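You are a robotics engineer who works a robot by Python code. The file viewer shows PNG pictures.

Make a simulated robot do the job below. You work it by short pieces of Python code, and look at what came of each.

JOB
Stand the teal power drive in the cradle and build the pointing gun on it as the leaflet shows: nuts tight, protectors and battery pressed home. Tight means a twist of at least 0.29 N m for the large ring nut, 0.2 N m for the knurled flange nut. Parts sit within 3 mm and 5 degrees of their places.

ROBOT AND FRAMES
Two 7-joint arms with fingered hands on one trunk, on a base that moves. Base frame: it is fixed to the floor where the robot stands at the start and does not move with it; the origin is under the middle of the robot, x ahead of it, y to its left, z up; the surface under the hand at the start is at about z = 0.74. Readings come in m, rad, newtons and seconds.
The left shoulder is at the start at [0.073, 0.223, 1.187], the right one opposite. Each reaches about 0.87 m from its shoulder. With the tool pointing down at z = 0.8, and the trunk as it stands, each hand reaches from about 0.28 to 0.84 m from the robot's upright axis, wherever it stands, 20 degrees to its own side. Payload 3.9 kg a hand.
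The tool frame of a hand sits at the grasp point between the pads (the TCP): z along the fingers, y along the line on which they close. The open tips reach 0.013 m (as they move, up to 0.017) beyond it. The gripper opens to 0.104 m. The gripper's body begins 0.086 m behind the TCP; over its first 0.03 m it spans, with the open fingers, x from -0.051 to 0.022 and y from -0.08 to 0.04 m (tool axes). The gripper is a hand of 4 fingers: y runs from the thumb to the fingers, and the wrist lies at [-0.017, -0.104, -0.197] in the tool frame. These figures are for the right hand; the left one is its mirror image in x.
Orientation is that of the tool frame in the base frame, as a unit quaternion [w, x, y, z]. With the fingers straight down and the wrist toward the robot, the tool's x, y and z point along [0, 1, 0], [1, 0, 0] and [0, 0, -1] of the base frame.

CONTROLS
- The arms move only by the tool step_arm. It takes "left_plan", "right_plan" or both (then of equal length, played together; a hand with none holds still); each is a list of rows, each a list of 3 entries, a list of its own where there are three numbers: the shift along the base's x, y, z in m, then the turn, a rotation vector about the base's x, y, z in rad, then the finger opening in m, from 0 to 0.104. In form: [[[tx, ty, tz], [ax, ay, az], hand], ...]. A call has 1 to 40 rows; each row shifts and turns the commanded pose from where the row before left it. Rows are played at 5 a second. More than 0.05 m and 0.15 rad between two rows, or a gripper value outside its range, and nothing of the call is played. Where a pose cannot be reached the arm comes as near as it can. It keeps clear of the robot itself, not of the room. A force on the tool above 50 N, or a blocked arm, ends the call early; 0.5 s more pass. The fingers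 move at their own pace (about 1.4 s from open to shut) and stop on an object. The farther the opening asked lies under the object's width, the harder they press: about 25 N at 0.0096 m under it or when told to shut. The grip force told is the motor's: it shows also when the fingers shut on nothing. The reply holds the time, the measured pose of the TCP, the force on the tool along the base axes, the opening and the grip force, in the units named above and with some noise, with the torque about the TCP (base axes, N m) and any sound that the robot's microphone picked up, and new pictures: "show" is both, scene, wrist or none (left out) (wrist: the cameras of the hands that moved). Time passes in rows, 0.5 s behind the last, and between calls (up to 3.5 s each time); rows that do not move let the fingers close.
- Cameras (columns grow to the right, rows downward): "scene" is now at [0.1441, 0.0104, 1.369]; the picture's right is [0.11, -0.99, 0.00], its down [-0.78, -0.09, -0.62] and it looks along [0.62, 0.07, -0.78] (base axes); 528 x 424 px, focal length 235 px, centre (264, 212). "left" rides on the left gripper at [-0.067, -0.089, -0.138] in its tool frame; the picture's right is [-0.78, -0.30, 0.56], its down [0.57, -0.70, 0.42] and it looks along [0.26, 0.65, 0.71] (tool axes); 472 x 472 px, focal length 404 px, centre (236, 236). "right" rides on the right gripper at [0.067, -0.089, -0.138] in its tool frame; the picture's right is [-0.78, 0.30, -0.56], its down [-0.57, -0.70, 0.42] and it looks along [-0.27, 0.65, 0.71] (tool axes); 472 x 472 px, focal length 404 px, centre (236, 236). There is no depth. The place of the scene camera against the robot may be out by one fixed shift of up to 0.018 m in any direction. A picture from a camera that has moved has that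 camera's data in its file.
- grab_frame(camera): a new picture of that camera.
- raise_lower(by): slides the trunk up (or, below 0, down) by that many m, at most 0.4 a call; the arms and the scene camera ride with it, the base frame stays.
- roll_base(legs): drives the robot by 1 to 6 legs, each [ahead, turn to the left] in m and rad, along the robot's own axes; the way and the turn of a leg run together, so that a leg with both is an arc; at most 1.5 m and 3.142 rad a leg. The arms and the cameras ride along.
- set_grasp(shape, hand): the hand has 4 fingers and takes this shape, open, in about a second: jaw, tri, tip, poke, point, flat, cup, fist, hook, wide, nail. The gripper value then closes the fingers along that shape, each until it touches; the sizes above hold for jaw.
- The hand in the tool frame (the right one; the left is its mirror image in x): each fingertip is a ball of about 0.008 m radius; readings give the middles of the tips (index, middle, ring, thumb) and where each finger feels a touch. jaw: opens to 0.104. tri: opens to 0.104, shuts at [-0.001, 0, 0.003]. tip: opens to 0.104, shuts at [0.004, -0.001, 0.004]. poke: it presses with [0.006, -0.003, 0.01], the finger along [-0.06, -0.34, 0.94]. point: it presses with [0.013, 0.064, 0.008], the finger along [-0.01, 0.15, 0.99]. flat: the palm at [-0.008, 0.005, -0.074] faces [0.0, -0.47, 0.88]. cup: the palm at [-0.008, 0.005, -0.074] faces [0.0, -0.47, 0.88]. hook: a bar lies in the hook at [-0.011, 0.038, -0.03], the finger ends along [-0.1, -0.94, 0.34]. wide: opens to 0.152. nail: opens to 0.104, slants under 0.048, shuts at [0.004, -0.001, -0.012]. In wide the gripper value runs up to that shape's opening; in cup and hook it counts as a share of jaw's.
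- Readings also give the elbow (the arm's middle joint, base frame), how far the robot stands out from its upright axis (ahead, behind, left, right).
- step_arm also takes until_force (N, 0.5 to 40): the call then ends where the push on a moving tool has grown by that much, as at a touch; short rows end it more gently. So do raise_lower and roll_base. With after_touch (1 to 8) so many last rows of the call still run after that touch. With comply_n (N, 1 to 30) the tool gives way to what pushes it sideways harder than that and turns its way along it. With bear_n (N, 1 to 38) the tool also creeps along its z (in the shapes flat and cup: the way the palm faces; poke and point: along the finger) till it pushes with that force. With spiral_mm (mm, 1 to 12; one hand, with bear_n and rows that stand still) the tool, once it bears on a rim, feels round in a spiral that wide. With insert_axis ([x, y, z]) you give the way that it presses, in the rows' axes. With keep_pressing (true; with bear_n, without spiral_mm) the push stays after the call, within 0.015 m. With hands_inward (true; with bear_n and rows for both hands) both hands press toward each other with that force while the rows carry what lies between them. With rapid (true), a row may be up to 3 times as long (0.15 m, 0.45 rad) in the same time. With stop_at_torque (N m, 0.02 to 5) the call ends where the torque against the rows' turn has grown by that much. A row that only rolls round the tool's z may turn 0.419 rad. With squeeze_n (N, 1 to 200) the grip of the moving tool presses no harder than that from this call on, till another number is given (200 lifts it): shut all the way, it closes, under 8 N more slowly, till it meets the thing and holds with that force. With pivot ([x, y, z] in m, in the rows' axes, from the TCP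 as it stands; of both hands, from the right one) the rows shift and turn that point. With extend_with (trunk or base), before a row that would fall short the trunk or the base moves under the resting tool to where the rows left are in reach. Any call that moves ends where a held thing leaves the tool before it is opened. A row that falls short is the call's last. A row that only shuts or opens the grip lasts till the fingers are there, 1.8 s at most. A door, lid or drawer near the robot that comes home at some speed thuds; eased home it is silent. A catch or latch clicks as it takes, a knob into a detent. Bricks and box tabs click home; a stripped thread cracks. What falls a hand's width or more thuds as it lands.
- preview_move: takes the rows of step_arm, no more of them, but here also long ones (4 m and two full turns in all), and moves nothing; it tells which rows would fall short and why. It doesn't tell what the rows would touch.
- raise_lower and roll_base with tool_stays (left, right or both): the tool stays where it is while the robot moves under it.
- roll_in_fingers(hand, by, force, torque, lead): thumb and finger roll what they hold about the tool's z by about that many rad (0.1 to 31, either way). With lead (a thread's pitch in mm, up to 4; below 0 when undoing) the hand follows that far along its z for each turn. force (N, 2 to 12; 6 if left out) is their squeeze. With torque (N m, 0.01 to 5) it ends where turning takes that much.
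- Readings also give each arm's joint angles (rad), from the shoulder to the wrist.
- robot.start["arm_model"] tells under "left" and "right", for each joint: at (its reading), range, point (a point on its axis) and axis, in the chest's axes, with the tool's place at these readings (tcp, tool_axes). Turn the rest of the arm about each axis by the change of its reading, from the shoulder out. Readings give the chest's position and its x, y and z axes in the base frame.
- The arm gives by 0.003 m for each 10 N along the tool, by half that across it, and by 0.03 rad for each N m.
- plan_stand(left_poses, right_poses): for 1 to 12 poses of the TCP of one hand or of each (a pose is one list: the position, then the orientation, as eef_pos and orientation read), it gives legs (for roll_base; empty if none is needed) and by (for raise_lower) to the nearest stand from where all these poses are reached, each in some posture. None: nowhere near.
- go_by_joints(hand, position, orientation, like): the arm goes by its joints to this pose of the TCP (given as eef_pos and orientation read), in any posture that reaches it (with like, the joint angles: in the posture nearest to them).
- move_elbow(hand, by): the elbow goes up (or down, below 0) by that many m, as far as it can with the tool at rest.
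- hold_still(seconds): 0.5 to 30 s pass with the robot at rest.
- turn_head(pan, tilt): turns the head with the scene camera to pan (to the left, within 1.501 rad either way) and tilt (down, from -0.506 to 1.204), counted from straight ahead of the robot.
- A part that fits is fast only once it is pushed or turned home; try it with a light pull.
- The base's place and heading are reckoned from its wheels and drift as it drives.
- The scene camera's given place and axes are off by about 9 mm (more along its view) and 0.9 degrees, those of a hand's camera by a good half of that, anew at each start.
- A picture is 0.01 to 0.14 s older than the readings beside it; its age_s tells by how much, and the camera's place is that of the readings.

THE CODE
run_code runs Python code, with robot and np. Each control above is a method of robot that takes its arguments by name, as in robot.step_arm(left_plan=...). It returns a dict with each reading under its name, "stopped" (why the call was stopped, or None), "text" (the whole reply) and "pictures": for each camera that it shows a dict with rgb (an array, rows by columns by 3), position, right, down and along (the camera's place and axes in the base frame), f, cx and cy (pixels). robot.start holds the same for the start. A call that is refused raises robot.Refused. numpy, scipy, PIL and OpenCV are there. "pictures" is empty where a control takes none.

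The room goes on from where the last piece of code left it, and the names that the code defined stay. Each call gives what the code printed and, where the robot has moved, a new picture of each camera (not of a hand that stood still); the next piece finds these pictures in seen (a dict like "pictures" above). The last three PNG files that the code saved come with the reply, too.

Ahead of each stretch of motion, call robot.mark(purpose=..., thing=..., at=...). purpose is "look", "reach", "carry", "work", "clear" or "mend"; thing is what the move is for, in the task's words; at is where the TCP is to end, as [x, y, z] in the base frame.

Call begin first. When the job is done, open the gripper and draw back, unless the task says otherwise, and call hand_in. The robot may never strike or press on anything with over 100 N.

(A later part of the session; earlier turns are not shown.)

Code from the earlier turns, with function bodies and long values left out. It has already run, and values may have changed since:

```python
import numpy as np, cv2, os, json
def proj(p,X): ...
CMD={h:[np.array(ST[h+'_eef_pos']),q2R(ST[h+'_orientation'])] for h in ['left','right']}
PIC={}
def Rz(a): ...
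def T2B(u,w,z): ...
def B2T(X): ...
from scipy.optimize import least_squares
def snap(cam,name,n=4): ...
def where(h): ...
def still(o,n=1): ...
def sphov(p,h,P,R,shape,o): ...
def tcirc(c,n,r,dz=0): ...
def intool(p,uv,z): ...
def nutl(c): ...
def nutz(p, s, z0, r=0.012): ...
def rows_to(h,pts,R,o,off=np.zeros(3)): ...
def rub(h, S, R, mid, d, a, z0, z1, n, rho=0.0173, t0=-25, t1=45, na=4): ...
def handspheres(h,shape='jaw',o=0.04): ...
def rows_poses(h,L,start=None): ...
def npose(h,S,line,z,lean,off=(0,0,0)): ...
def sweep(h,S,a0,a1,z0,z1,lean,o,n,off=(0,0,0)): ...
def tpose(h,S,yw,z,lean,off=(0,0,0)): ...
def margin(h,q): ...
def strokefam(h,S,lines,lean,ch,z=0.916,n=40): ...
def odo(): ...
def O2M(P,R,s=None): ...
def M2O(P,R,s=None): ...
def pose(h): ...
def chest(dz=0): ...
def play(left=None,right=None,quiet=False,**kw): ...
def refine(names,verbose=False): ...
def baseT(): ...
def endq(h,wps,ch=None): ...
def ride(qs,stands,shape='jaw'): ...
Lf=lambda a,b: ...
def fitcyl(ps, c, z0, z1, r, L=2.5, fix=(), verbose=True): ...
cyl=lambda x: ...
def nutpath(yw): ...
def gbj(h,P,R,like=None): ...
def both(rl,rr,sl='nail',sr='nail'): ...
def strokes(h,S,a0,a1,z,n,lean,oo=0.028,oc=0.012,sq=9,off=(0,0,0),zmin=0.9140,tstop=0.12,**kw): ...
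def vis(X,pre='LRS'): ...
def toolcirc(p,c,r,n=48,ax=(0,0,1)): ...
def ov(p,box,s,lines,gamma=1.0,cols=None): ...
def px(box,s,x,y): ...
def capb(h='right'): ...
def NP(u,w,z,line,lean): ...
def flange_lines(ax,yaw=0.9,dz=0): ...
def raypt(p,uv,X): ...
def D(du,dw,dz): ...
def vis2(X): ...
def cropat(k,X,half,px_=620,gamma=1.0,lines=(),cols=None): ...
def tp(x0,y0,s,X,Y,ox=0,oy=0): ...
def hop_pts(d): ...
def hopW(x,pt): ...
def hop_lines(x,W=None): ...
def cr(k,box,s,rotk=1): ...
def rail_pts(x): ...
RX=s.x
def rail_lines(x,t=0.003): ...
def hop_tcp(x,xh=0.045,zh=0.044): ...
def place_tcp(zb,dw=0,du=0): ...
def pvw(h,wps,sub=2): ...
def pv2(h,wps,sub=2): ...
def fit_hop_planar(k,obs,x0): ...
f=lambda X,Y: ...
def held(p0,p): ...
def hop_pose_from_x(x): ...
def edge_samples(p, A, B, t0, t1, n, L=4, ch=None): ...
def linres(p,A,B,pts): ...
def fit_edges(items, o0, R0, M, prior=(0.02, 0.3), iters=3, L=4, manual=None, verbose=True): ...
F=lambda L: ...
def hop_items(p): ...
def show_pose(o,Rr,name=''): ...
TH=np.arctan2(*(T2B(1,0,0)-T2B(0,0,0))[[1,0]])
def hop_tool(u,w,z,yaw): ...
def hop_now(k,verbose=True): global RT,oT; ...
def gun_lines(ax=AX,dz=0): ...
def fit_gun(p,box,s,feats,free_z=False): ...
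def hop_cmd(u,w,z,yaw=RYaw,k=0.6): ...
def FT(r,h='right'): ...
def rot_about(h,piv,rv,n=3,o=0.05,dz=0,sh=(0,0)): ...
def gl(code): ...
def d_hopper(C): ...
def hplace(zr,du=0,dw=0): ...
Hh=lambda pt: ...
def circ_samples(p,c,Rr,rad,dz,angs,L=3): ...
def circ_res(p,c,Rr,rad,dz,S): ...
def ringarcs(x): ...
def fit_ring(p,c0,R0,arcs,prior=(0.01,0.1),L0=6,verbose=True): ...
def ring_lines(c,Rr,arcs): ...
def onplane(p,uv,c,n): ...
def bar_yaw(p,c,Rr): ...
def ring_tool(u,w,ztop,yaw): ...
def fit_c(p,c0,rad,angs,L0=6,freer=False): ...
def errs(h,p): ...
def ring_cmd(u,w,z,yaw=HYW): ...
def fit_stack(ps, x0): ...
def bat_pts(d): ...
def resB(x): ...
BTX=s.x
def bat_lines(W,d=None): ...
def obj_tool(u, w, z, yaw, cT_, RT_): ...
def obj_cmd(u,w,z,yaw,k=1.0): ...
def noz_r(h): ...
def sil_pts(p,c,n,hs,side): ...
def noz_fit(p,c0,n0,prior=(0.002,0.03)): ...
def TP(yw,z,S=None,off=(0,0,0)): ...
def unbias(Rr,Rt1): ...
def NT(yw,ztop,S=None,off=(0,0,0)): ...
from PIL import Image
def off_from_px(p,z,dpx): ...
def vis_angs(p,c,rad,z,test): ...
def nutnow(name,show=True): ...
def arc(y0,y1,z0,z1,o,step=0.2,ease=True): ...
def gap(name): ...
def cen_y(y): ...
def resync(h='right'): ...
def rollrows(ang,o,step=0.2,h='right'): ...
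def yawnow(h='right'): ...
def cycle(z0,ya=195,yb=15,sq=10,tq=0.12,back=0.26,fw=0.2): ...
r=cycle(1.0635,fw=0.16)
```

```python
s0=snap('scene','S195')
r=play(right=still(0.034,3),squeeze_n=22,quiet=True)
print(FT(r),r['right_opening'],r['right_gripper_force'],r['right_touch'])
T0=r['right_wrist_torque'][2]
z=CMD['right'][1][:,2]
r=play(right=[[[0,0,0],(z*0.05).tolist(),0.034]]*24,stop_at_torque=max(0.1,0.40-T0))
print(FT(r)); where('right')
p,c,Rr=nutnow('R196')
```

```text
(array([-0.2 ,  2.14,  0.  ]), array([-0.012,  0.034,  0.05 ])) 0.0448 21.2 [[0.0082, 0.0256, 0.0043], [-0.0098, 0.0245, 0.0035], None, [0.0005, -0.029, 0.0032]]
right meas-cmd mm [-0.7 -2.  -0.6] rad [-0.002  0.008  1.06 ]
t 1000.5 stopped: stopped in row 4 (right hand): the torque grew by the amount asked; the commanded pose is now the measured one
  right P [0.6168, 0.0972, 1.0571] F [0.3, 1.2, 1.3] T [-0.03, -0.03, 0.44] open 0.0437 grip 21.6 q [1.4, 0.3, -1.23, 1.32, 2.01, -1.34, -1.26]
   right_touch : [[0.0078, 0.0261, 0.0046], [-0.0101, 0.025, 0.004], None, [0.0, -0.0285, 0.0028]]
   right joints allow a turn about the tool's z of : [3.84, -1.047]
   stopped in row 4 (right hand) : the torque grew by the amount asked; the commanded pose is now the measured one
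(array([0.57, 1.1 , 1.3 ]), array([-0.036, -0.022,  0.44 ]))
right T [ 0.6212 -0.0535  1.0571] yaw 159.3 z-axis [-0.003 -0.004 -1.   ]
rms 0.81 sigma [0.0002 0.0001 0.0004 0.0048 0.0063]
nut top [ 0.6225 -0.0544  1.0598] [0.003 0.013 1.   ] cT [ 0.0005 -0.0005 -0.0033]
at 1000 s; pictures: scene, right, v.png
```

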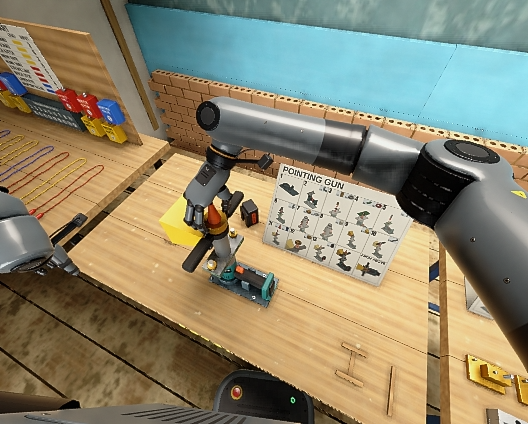

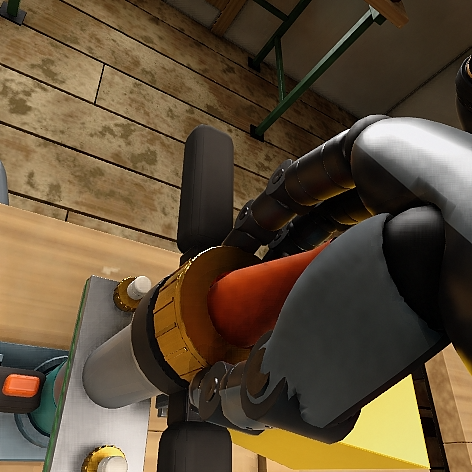

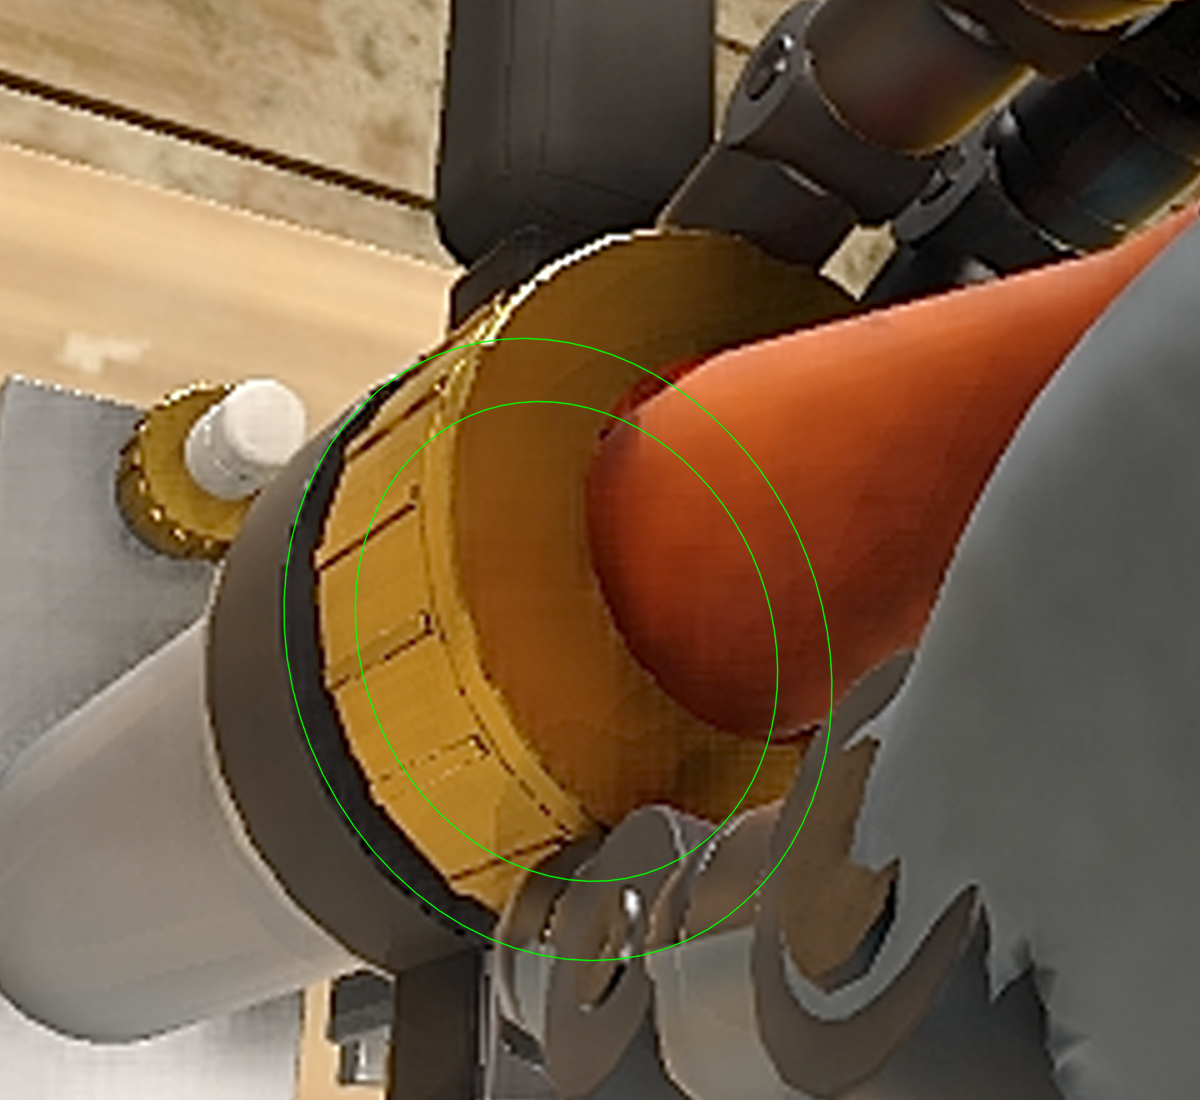

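```python
s1=snap('scene','S196')
a=[ov(PIC[k],(160,190,290,320),5,[],gamma=0.8) for k in('S186','S195','S196')]
Image.fromarray(np.hstack(a)).save('v.png')
X=T2B(0.621,-0.195,0.80)
ks=[]
for k,p_ in PIC.items():
    try:
        uv=np.ravel(proj(p_,X)); d=(X-np.array(p_['position']))@np.array(p_['along'])
        H,W=p_['rgb'].shape[:2]
        if d>0 and 20<uv[0]<W-20 and 20<uv[1]<H-20 and p_['cam']!='scene': ks.append((k,round(d,2),B2T(np.array(p_['position'])).round(2).tolist()))
    except Exception as e: pass
print(ks)
```

```text
[('R0', np.float64(0.4), [0.37, -0.23, 1.18]), ('R5', np.float64(0.29), [0.44, -0.32, 1.02]), ('L12', np.float64(0.35), [0.56, 0.08, 1.02]), ('R12', np.float64(0.29), [0.44, -0.32, 1.01]), ('L13', np.float64(0.35), [0.59, 0.08, 1.02]), ('R13', np.float64(0.29), [0.44, -0.32, 1.01]), ('L14', np.float64(0.33), [0.6, 0.08, 0.98]), ('L15', np.float64(0.49), [0.64, 0.21, 1.1]), ('R15', np.float64(0.29), [0.44, -0.32, 1.01]), ('L16', np.float64(0.49), [0.64, 0.21, 1.1]), ('R18', np.float64(0.2), [0.5, -0.33, 0.9]), ('R19', np.float64(0.18), [0.5, -0.33, 0.87]), ('R20', np.float64(0.2), [0.5, -0.33, 0.9]), ('L21', np.float64(0.49), [0.64, 0.21, 1.1]), ('L23', np.float64(0.49), [0.64, 0.21, 1.1]), ('L24', np.float64(0.38), [0.64, 0.21, 0.95]), ('L28', np.float64(0.38), [0.64, 0.21, 0.95]), ('R33', np.float64(0.42), [0.48, -0.57, 0.99]), ('L36', np.float64(0.36), [0.57, 0.03, 1.08]), ('L37', np.float64(0.36), [0.56, 0.03, 1.07]), ('L38', np.float64(0.36), [0.56, 0.03, 1.07]), ('L39', np.float64(0.36), [0.56, 0.04, 1.07]), ('L40', np.float64(0.36), [0.56, 0.03, 1.07]), ('L41', np.float64(0.34), [0.56, 0.04, 1.04]), ('L42', np.float64(0.38), [0.56, 0.04, 1.1]), ('R43', np.float64(0.35), [0.47, -0.57, 0.89]), ('L43', np.float64(0.52), [0.59, 0.28, 1.09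]), ('R44', np.float64(0.35), [0.47, -0.57, 0.89]), ('R45', np.float64(0.37), [0.47, -0.57, 0.92]), ('L46', np.float64(0.52), [0.59, 0.28, 1.09]), ('L47', np.float64(0.52), [0.59, 0.28, 1.09]), ('R48', np.float64(0.31), [0.54, -0.3, 1.1]), ('R49', np.float64(0.31), [0.54, -0.3, 1.11]), ('R50', np.float64(0.31), [0.54, -0.3, 1.11]), ('L51', np.float64(0.48), [0.59, 0.3, 1.01]), ('R51', np.float64(0.31), [0.54, -0.3, 1.11]), ('L52', np.float64(0.44), [0.55, 0.04, 1.19]), ('R52', np.float64(0.31), [0.54, -0.3, 1.1]), ('L53', np.float64(0.42), [0.56, 0.03, 1.16]), ('R53', np.float64(0.31), [0.54, -0.3, 1.1]), ('L54', np.float64(0.53), [0.46, 0.27, 1.06]), ('R54', np.float64(0.31), [0.54, -0.3, 1.1]), ('L55', np.float64(0.49), [0.46, 0.27, 1.01]), ('L56', np.float64(0.51), [0.46, 0.27, 1.04]), ('L57', np.float64(0.55), [0.55, 0.04, 1.33]), ('R57', np.float64(0.31), [0.54, -0.3, 1.1]), ('L58', np.float64(0.46), [0.55, 0.03, 1.21]), ('R58', np.float64(0.31), [0.54, -0.3, 1.1]), ('L59', np.float64(0.45), [0.55, 0.03, 1.19]), ('R59', np.float64(0.31), [0.54, -0.3, 1.1]), ('L60', np.float64(0.43), [0.55, 0.03, 1.17]), ('R60', np.float64(0.31), [0.54, -0.3, 1.1]), ('R61', np.float64(0.43), [0.48, -0.67, 0.92]), ('L61', np.float64(0.47), [0.57, 0.18, 1.14]), ('R64', np.float64(0.42), [0.48, -0.67, 0.92]), ('L65', np.float64(0.47), [0.57, 0.18, 1.14]), ('L66', np.float64(0.47), [0.57, 0.18, 1.14]), ('R67', np.float64(0.51), [0.39, -0.7, 0.87]), ('L67', np.float64(0.47), [0.57, 0.18, 1.14]), ('R68', np.float64(0.5), [0.39, -0.7, 0.85]), ('R69', np.float64(0.5), [0.4, -0.7, 0.85]), ('R70', np.float64(0.51), [0.39, -0.7, 0.88]), ('L71', np.float64(0.47), [0.57, 0.18, 1.14]), ('L72', np.float64(0.47), [0.57, 0.18, 1.14]), ('L73', np.float64(0.47), [0.57, 0.18, 1.14]), ('L77', np.float64(0.47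), [0.57, 0.18, 1.14]), ('L78', np.float64(0.47), [0.57, 0.18, 1.14]), ('L79', np.float64(0.47), [0.57, 0.18, 1.14]), ('L80', np.float64(0.47), [0.57, 0.18, 1.14]), ('L81', np.float64(0.47), [0.57, 0.18, 1.14]), ('L83', np.float64(0.47), [0.57, 0.18, 1.14]), ('L85', np.float64(0.47), [0.57, 0.18, 1.14]), ('L86', np.float64(0.47), [0.57, 0.18, 1.14]), ('L87', np.float64(0.47), [0.57, 0.18, 1.14]), ('L88', np.float64(0.47), [0.57, 0.18, 1.14]), ('L89', np.float64(0.47), [0.57, 0.18, 1.14]), ('L90', np.float64(0.47), [0.57, 0.18, 1.14]), ('L91', np.float64(0.47), [0.57, 0.18, 1.14]), ('L92', np.float64(0.64), [0.49, 0.3, 1.2]), ('L93', np.float64(0.57), [0.49, 0.33, 1.09]), ('L103', np.float64(0.69), [0.33, 0.27, 1.23]), ('R145', np.float64(0.36), [0.62, -0.46, 1.05]), ('R146', np.float64(0.25), [0.62, -0.44, 0.92]), ('R147', np.float64(0.26), [0.62, -0.44, 0.93]), ('R148', np.float64(0.28), [0.62, -0.44, 0.96]), ('R149', np.float64(0.28), [0.62, -0.44, 0.96]), ('R150', np.float64(0.28), [0.62, -0.44, 0.96]), ('R182', np.float64(0.31), [0.49, -0.48, 0.94]), ('R184', np.float64(0.3), [0.49, -0.48, 0.92])]
at 1000 s; pictures: v.png
```

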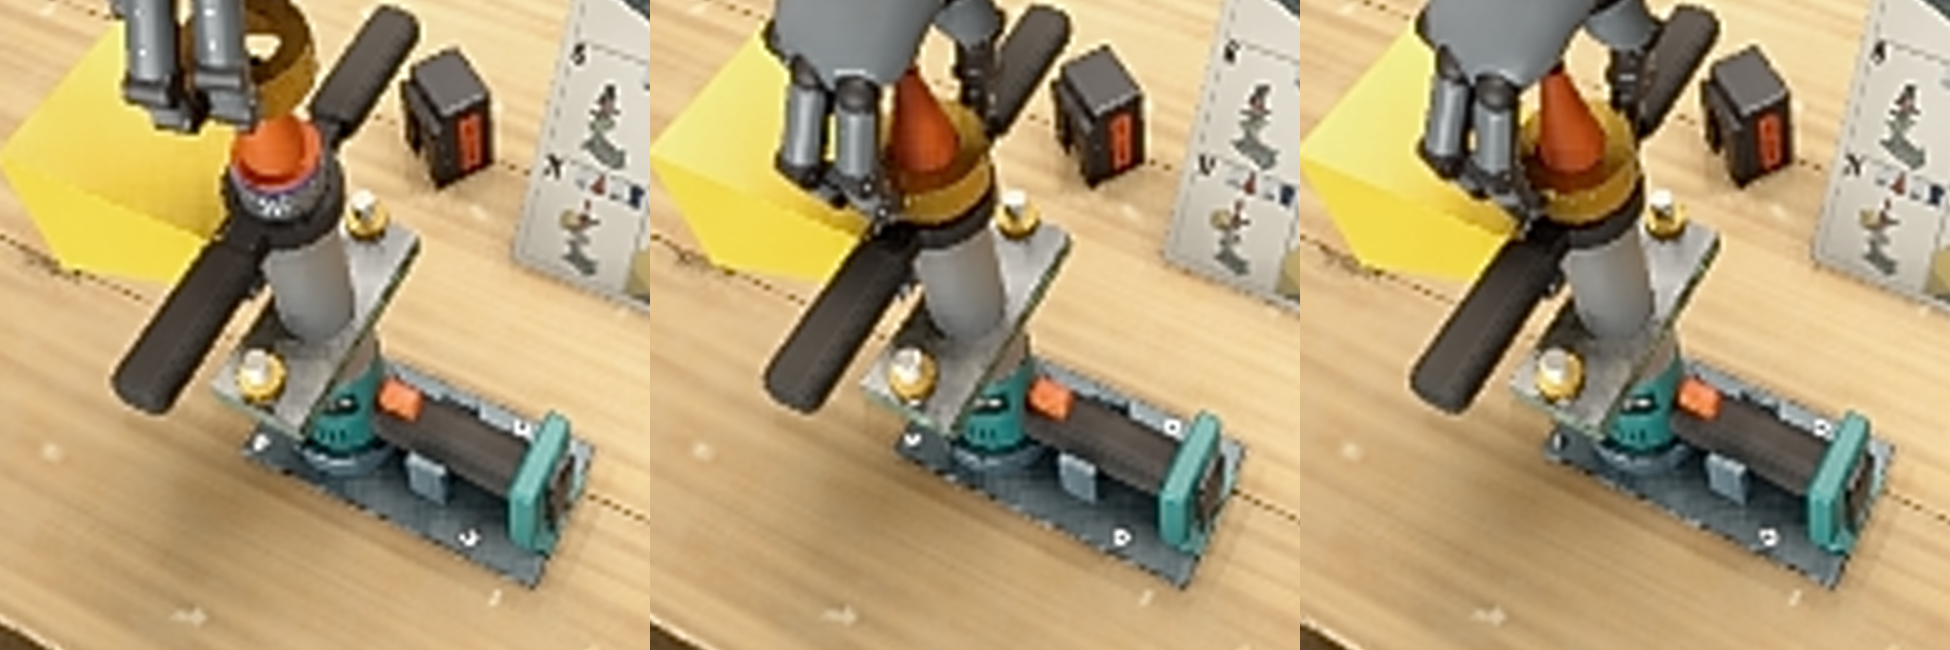

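```python
X=T2B(0.621,-0.205,0.795)
ims=[cropat(k,X,0.06,640,0.55) for k in('R145','R146','R150','R182','R184','R61')]
Image.fromarray(np.vstack([np.hstack(ims[:3]),np.hstack(ims[3:])])).save('v.png')
```

```text
at 1000 s; pictures: v.png
```

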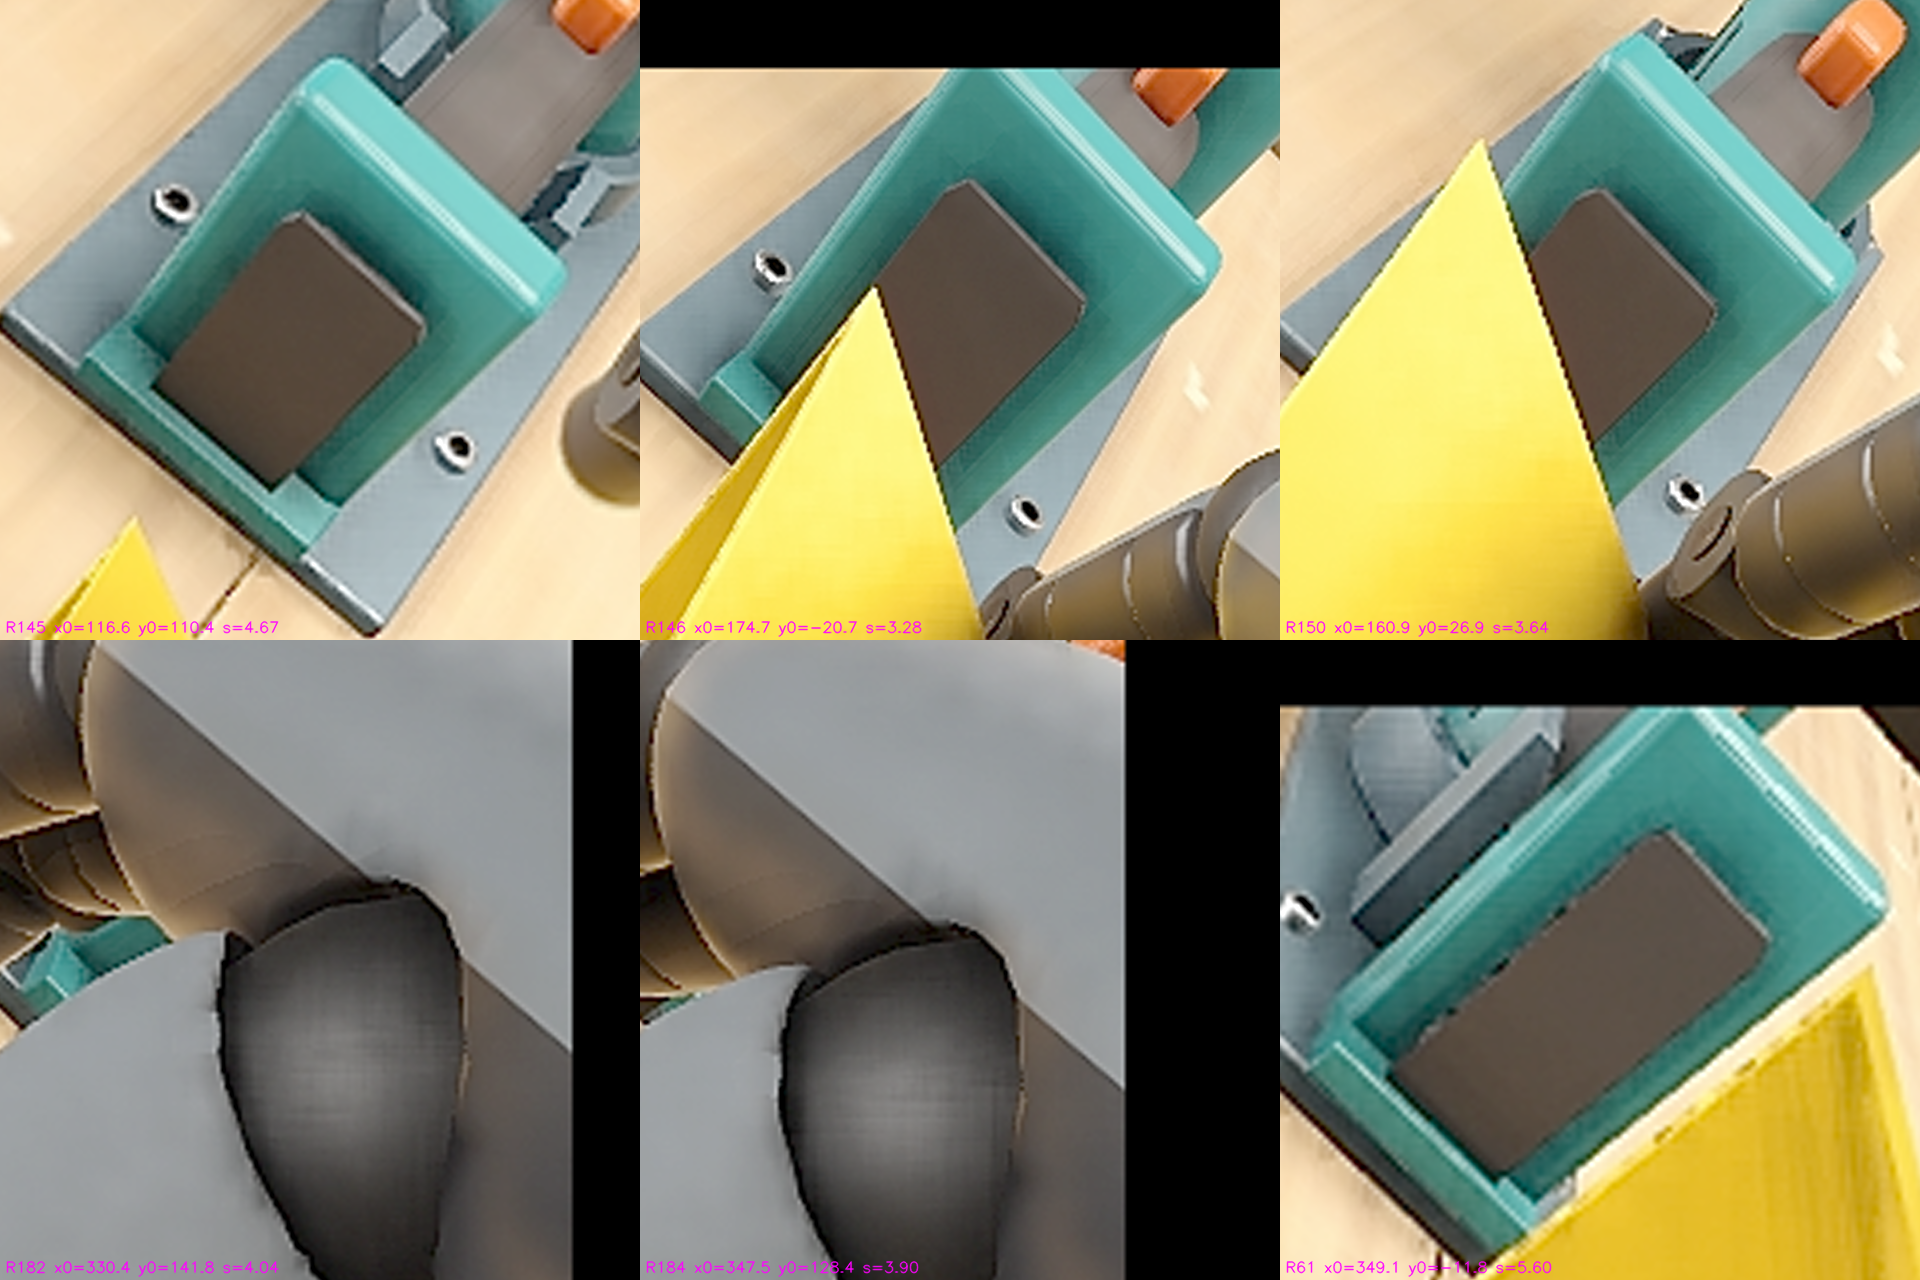

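```python
ims=[cropat(k,X,0.06,640,0.55) for k in('R48','R60','R43','R45','R67','L61')]
Image.fromarray(np.vstack([np.hstack(ims[:3]),np.hstack(ims[3:])])).save('v.png')
print(BTX); print(RX)
```

```text
[ 8.33683018e-01 -7.21867087e-04  2.53519797e+00  2.79878030e-02
  4.92784302e-02  8.91574469e-02  9.14781146e-03  7.51858681e-02
  1.00727850e-02  6.37515283e-02  2.37199563e-04  5.98150026e-04
  6.87223764e-04 -3.39005969e-04  2.34341350e-04 -4.41773962e-04
 -3.09557066e-04 -4.65364406e-04 -1.08118733e-04  4.11363428e-04
 -3.67126961e-04  4.80899232e-04]
[ 6.20894624e-01 -2.31030457e-02  2.32484479e-02  9.94723655e-01
  2.51337993e-03  4.28804235e-03  9.44627330e-01  1.36832298e-02
  9.83431651e-01  9.50508941e-01  4.13562086e-03  2.83859664e-02
  3.51484307e-02 -9.73915520e-04  4.35384999e-04  3.75512404e-04
  1.71189473e-03  5.03160181e-04 -2.09020764e-04 -7.37979289e-04
 -9.38544989e-04 -1.66491926e-04]
at 1000 s; pictures: v.png
```

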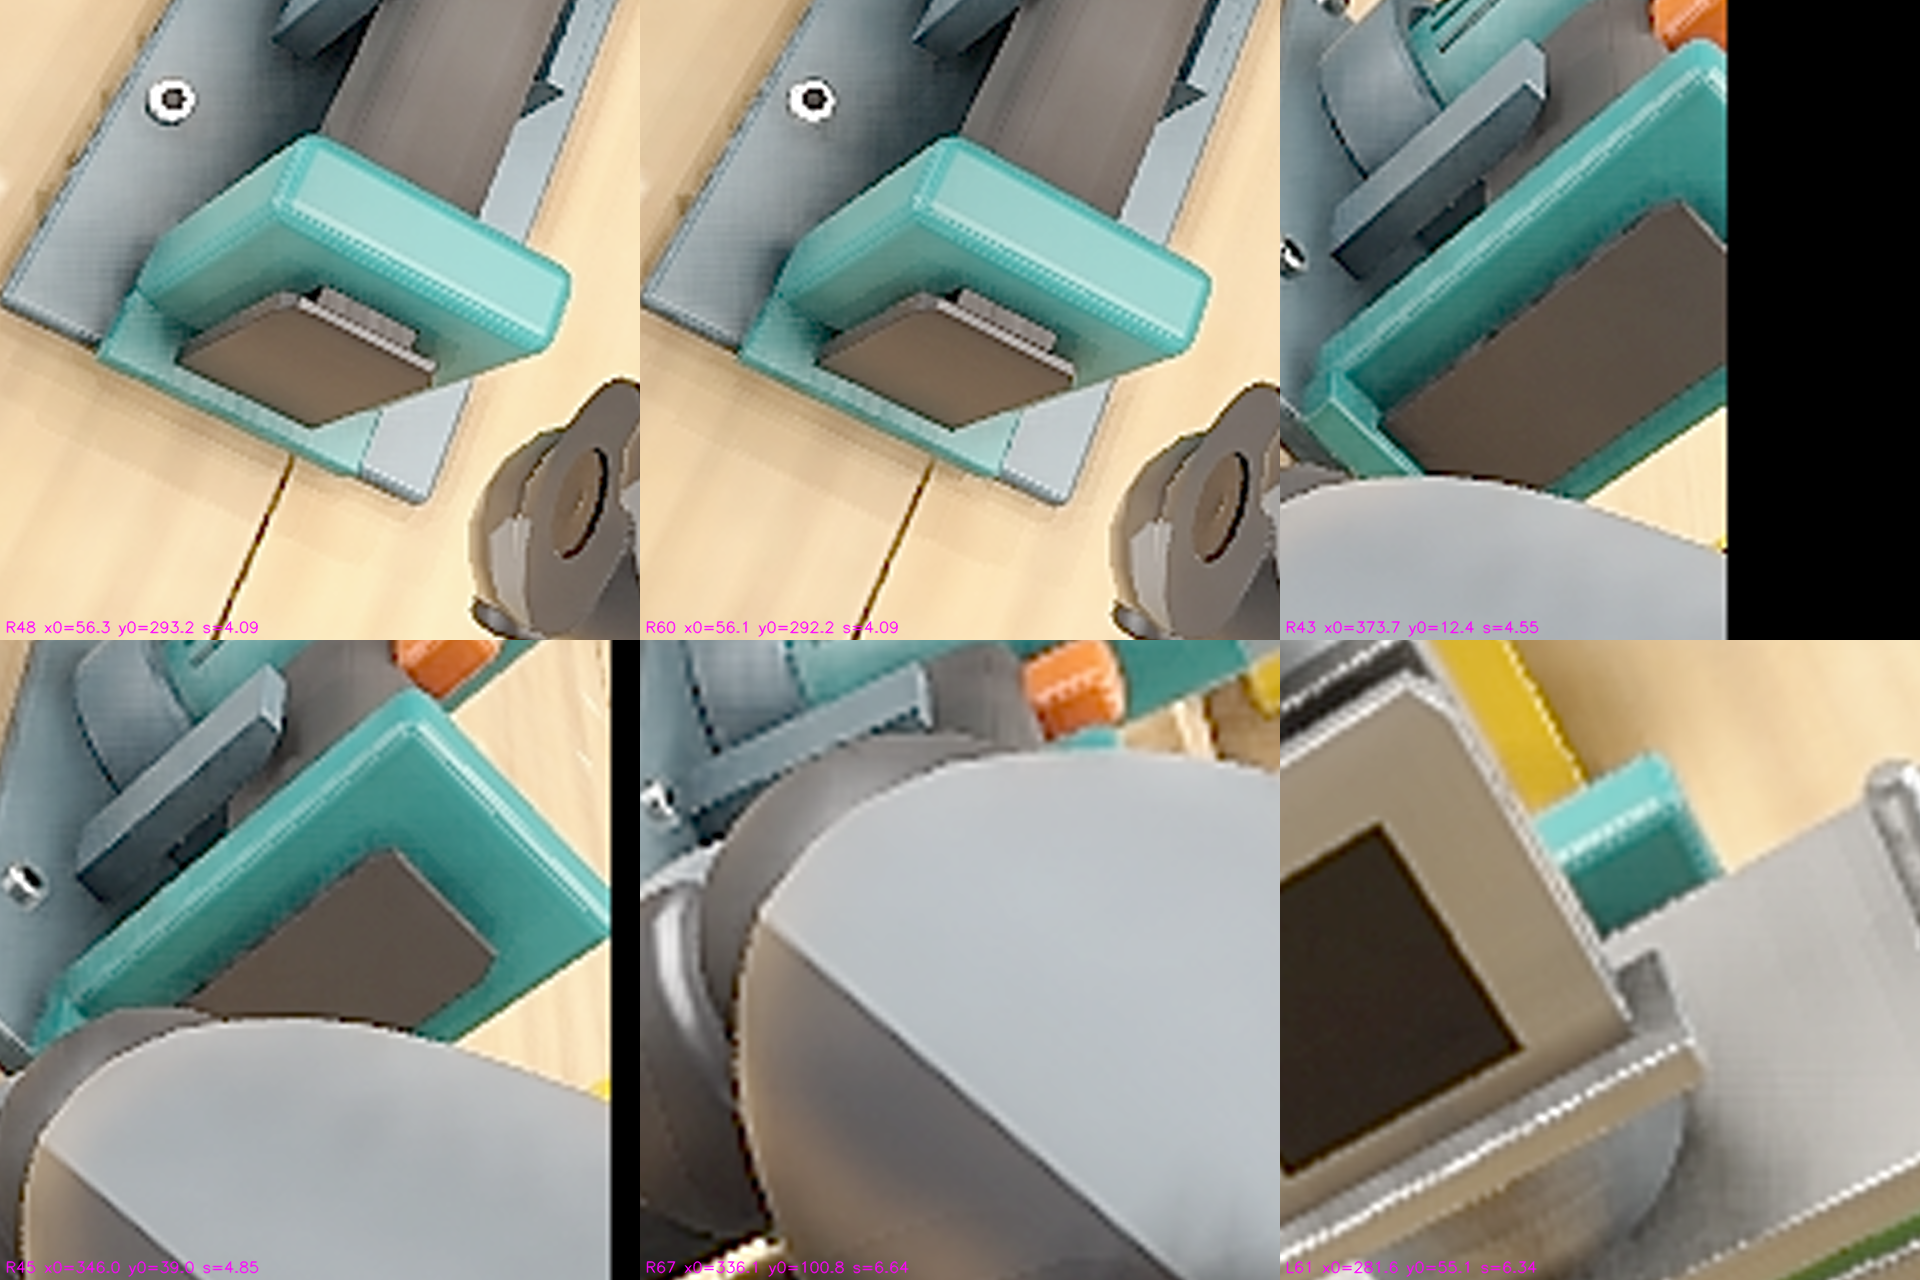

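```python
X=T2B(0.621,-0.205,0.795)
ims=[cropat(k,X,0.055,950,0.55) for k in('R48','R145')]
Image.fromarray(np.hstack(ims)).save('v.png')
ims=[cropat(k,X,0.055,950,0.55) for k in('R146','R61')]
Image.fromarray(np.hstack(ims)).save('v2.png')
```

```text
at 1000 s; pictures: v.png, v2.png
```

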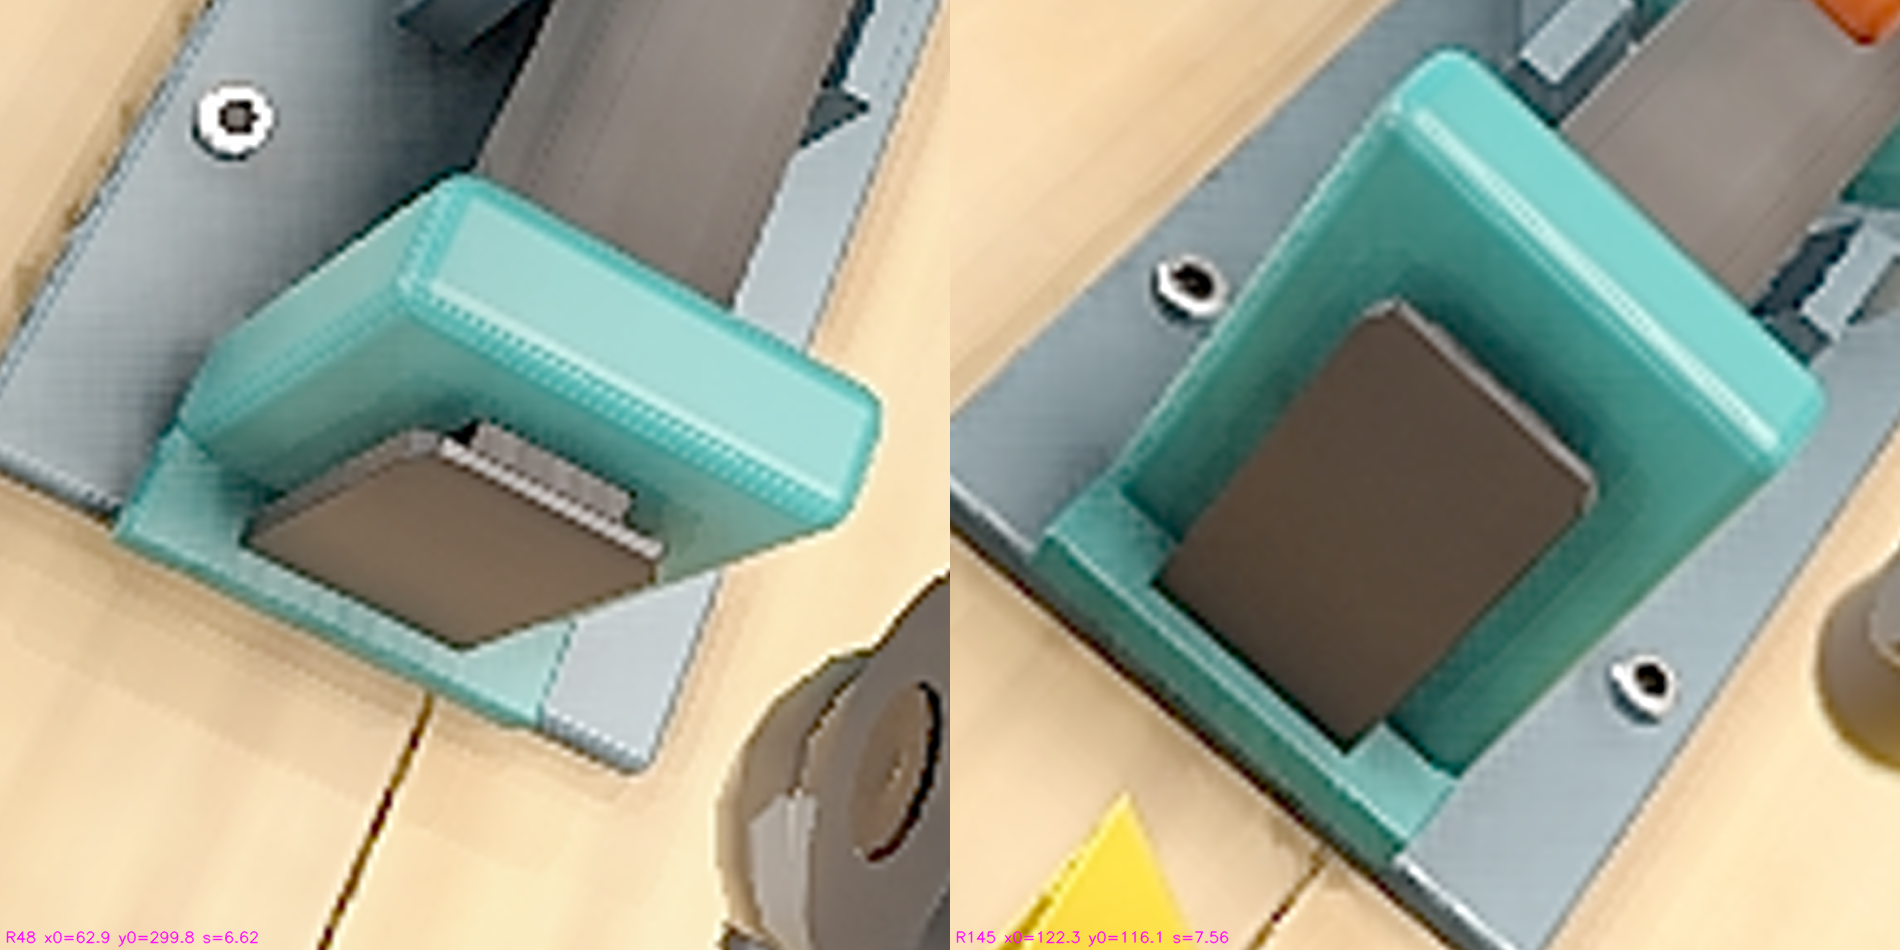

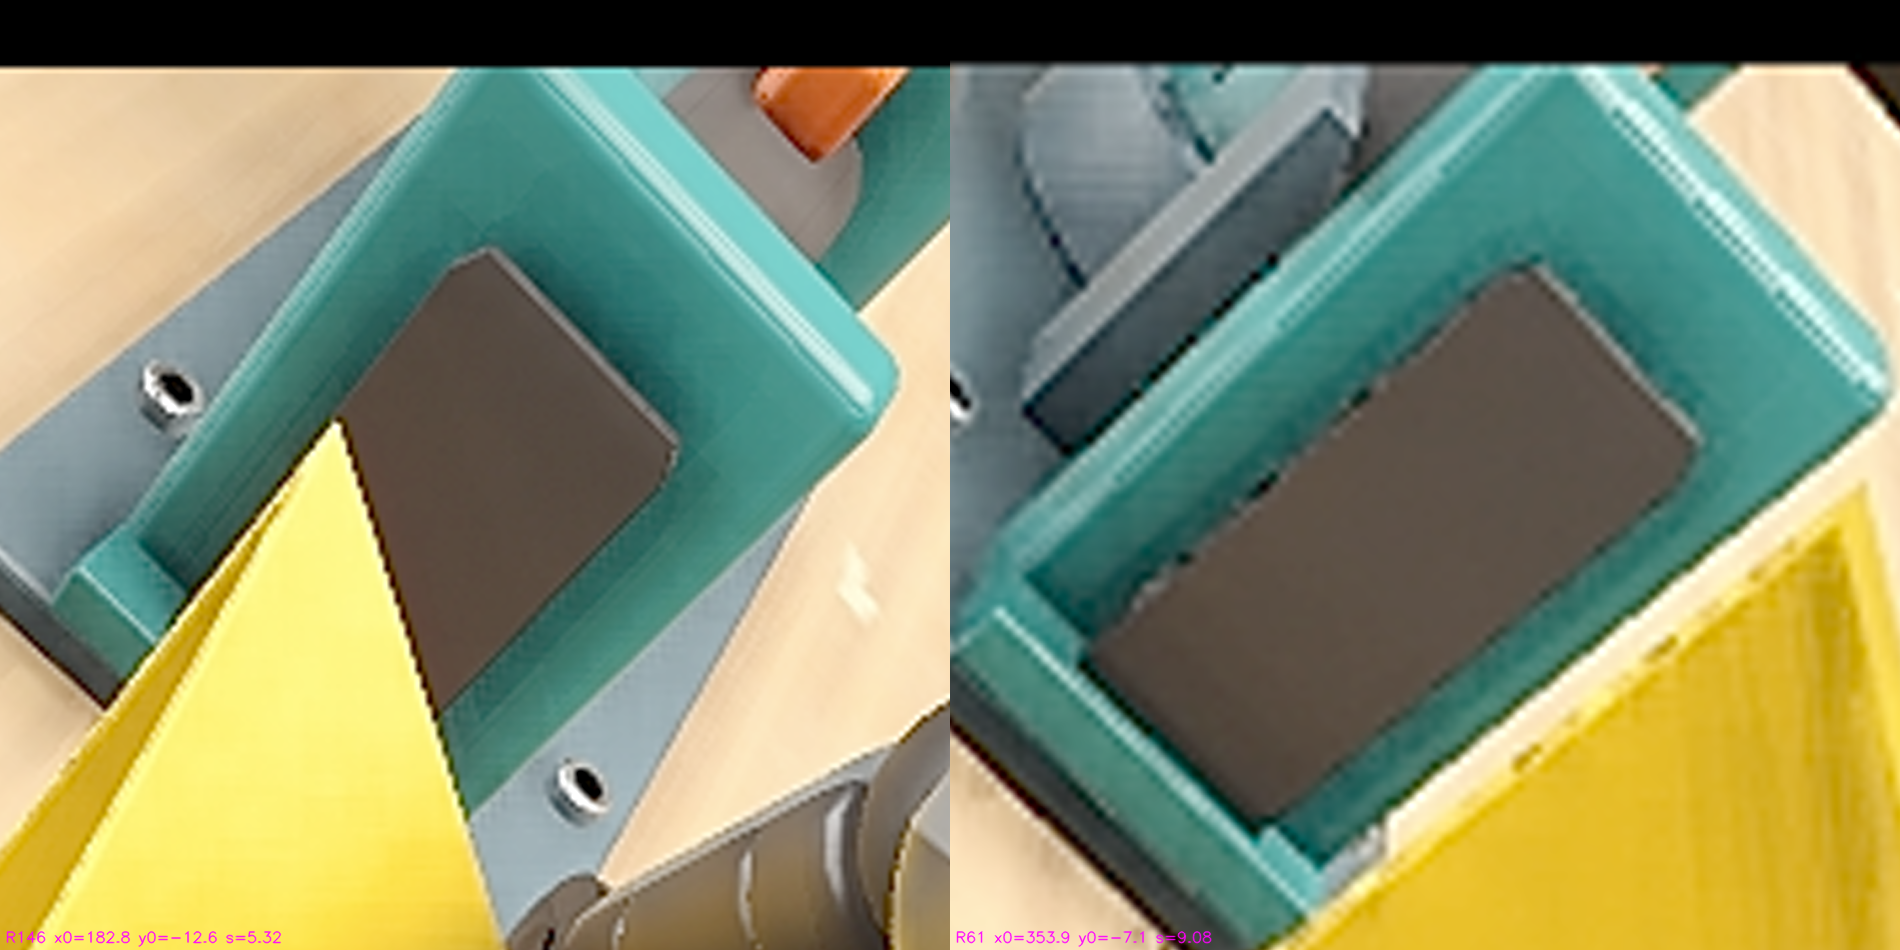

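```python
def foot_loc(d):
    a,zt,cx,cz,zb,th,qf,sa,zs,la_,lq=d
    # origin: centre of the head's outer face, at z=0; x along u, y along w (toward the foot)
    return dict(sm=(-a+cx,0,zt),sp=(a-cx,0,zt),em=(-a,0,zt-cz),ep=(a,0,zt-cz),bm=(-a,0,zb),bp=(a,0,zb),smi=(-a+cx,th,zt),spi=(a-cx,th,zt),emi=(-a,th,zt-cz),bmi=(-a,th,zb),stm=(-sa,qf,zs),stp=(sa,qf,zs),lmo=(-la_,-lq,zb),lpo=(la_,-lq,zb),lmi=(-la_,qf,zb),lpi=(la_,qf,zb))
def footW(x,pt):
    c,s=np.cos(x[2]),np.sin(x[2]); return T2B(x[0]+c*pt[0]-s*pt[1],x[1]+s*pt[0]+c*pt[1],pt[2])
def cropinfo(k,X,half,px_):
    p=PIC[k]; uv=np.ravel(proj(p,X)); d=(X-np.array(p['position']))@np.array(p['along']); h=half*p['f']/d
    return uv[0]-h,uv[1]-h,px_/(2*h)
obs={'R48':(0,dict(sm=(438,448),sp=(660,557),em=(405,455),ep=(657,578),bm=(242,542),bp=(465,649),smi=(445,435),spi=(665,545),emi=(410,433),bmi=(250,522),stm=(484,421),stp=(634,494),lmo=(127,527),lpo=(545,712),lmi=(180,430))),
'R145':(950,dict(sm=(1392,308),sp=(1592,490),em=(1350,325),ep=(1585,513),bm=(1155,582),bp=(1347,750),lmo=(1043,533),lpo=(1403,838),lmi=(1122,482),lpi=(1455,777),smi=(1398,300))),
'R146':(0,dict(sm=(487,253),sp=(677,447),em=(447,273),ep=(667,480),lmo=(75,570),lmi=(135,535))),
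'R61':(950,dict(sm=(1535,266),sp=(1700,440),em=(1490,280),ep=(1678,483),bm=(1085,665),bp=(1258,826),lmo=(998,605)))}
OBS=[]
for i,(k,(ox,dd)) in enumerate(obs.items()):
    x0,y0,s=cropinfo(k,X,0.055,950)
    for n,(a,b) in dd.items(): OBS.append((i,k,n,np.array(tp(x0,y0,s,a,b,ox))))
def resF(x):
    H=foot_loc(x[3:14]); r=[np.ravel(proj(PIC[k],footW(x,H[n])))-q+x[14+2*i:16+2*i] for i,k,n,q in OBS]
    return np.r_[np.concatenate(r),x[14:]/1.5*0.4,(x[11]-x[4])/0.0005]
x0=np.r_[0.621,-0.21,0,0.016,0.81,0.002,0.004,0.755,0.002,0.006,0.009,0.81,0.028,0.004,np.zeros(8)]
s=least_squares(resF,x0,x_scale=[1e-3]*14+[1]*8,loss='soft_l1',f_scale=0.6); FX=s.x
print(np.round(FX,4),np.std(s.fun)); print(np.round(np.sqrt(np.diag(np.linalg.inv(s.jac.T@s.jac)))*0.4,4))
def foot_lines(x=None):
    x=FX if x is None else x; H=foot_loc(x[3:14])
    E=[('bm','em','sm','sp','ep','bp','bm'),('bmi','emi','smi','spi'),('stm','stp'),('lmi','lmo','lpo','lpi','lmi')]
    return [np.array([footW(x,H[n]) for n in e]) for e in E]
ims=[cropat(k,X,0.055,640,0.55,foot_lines()) for k in('R48','R145','R146','R61','R45','S196')]
Image.fromarray(np.vstack([np.hstack(ims[:3]),np.hstack(ims[3:])])).save('v.png')
```

```text
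[ 6.2110e-01 -2.1340e-01  1.6500e-02  1.5800e-02  8.1850e-01  1.8000e-03
  4.1000e-03  7.5730e-01  2.1000e-03  6.5000e-03  9.4000e-03  8.1820e-01
  2.8400e-02  4.4000e-03  3.0795e+00 -4.8860e-01 -3.7350e-01 -1.2890e+00
 -9.8540e-01  7.1200e-02  8.3050e-01  5.8380e-01] 0.7857113544210277
[6.0000e-04 1.0000e-03 5.5000e-03 1.0000e-04 8.0000e-04 2.0000e-04
 2.0000e-04 1.1000e-03 2.0000e-04 4.0000e-04 8.0000e-04 9.0000e-04
 2.0000e-04 3.0000e-04 9.1300e-01 1.1746e+00 7.7260e-01 6.5890e-01
 1.1201e+00 1.1115e+00 8.4160e-01 6.7250e-01]
at 1000 s; pictures: v.png
```

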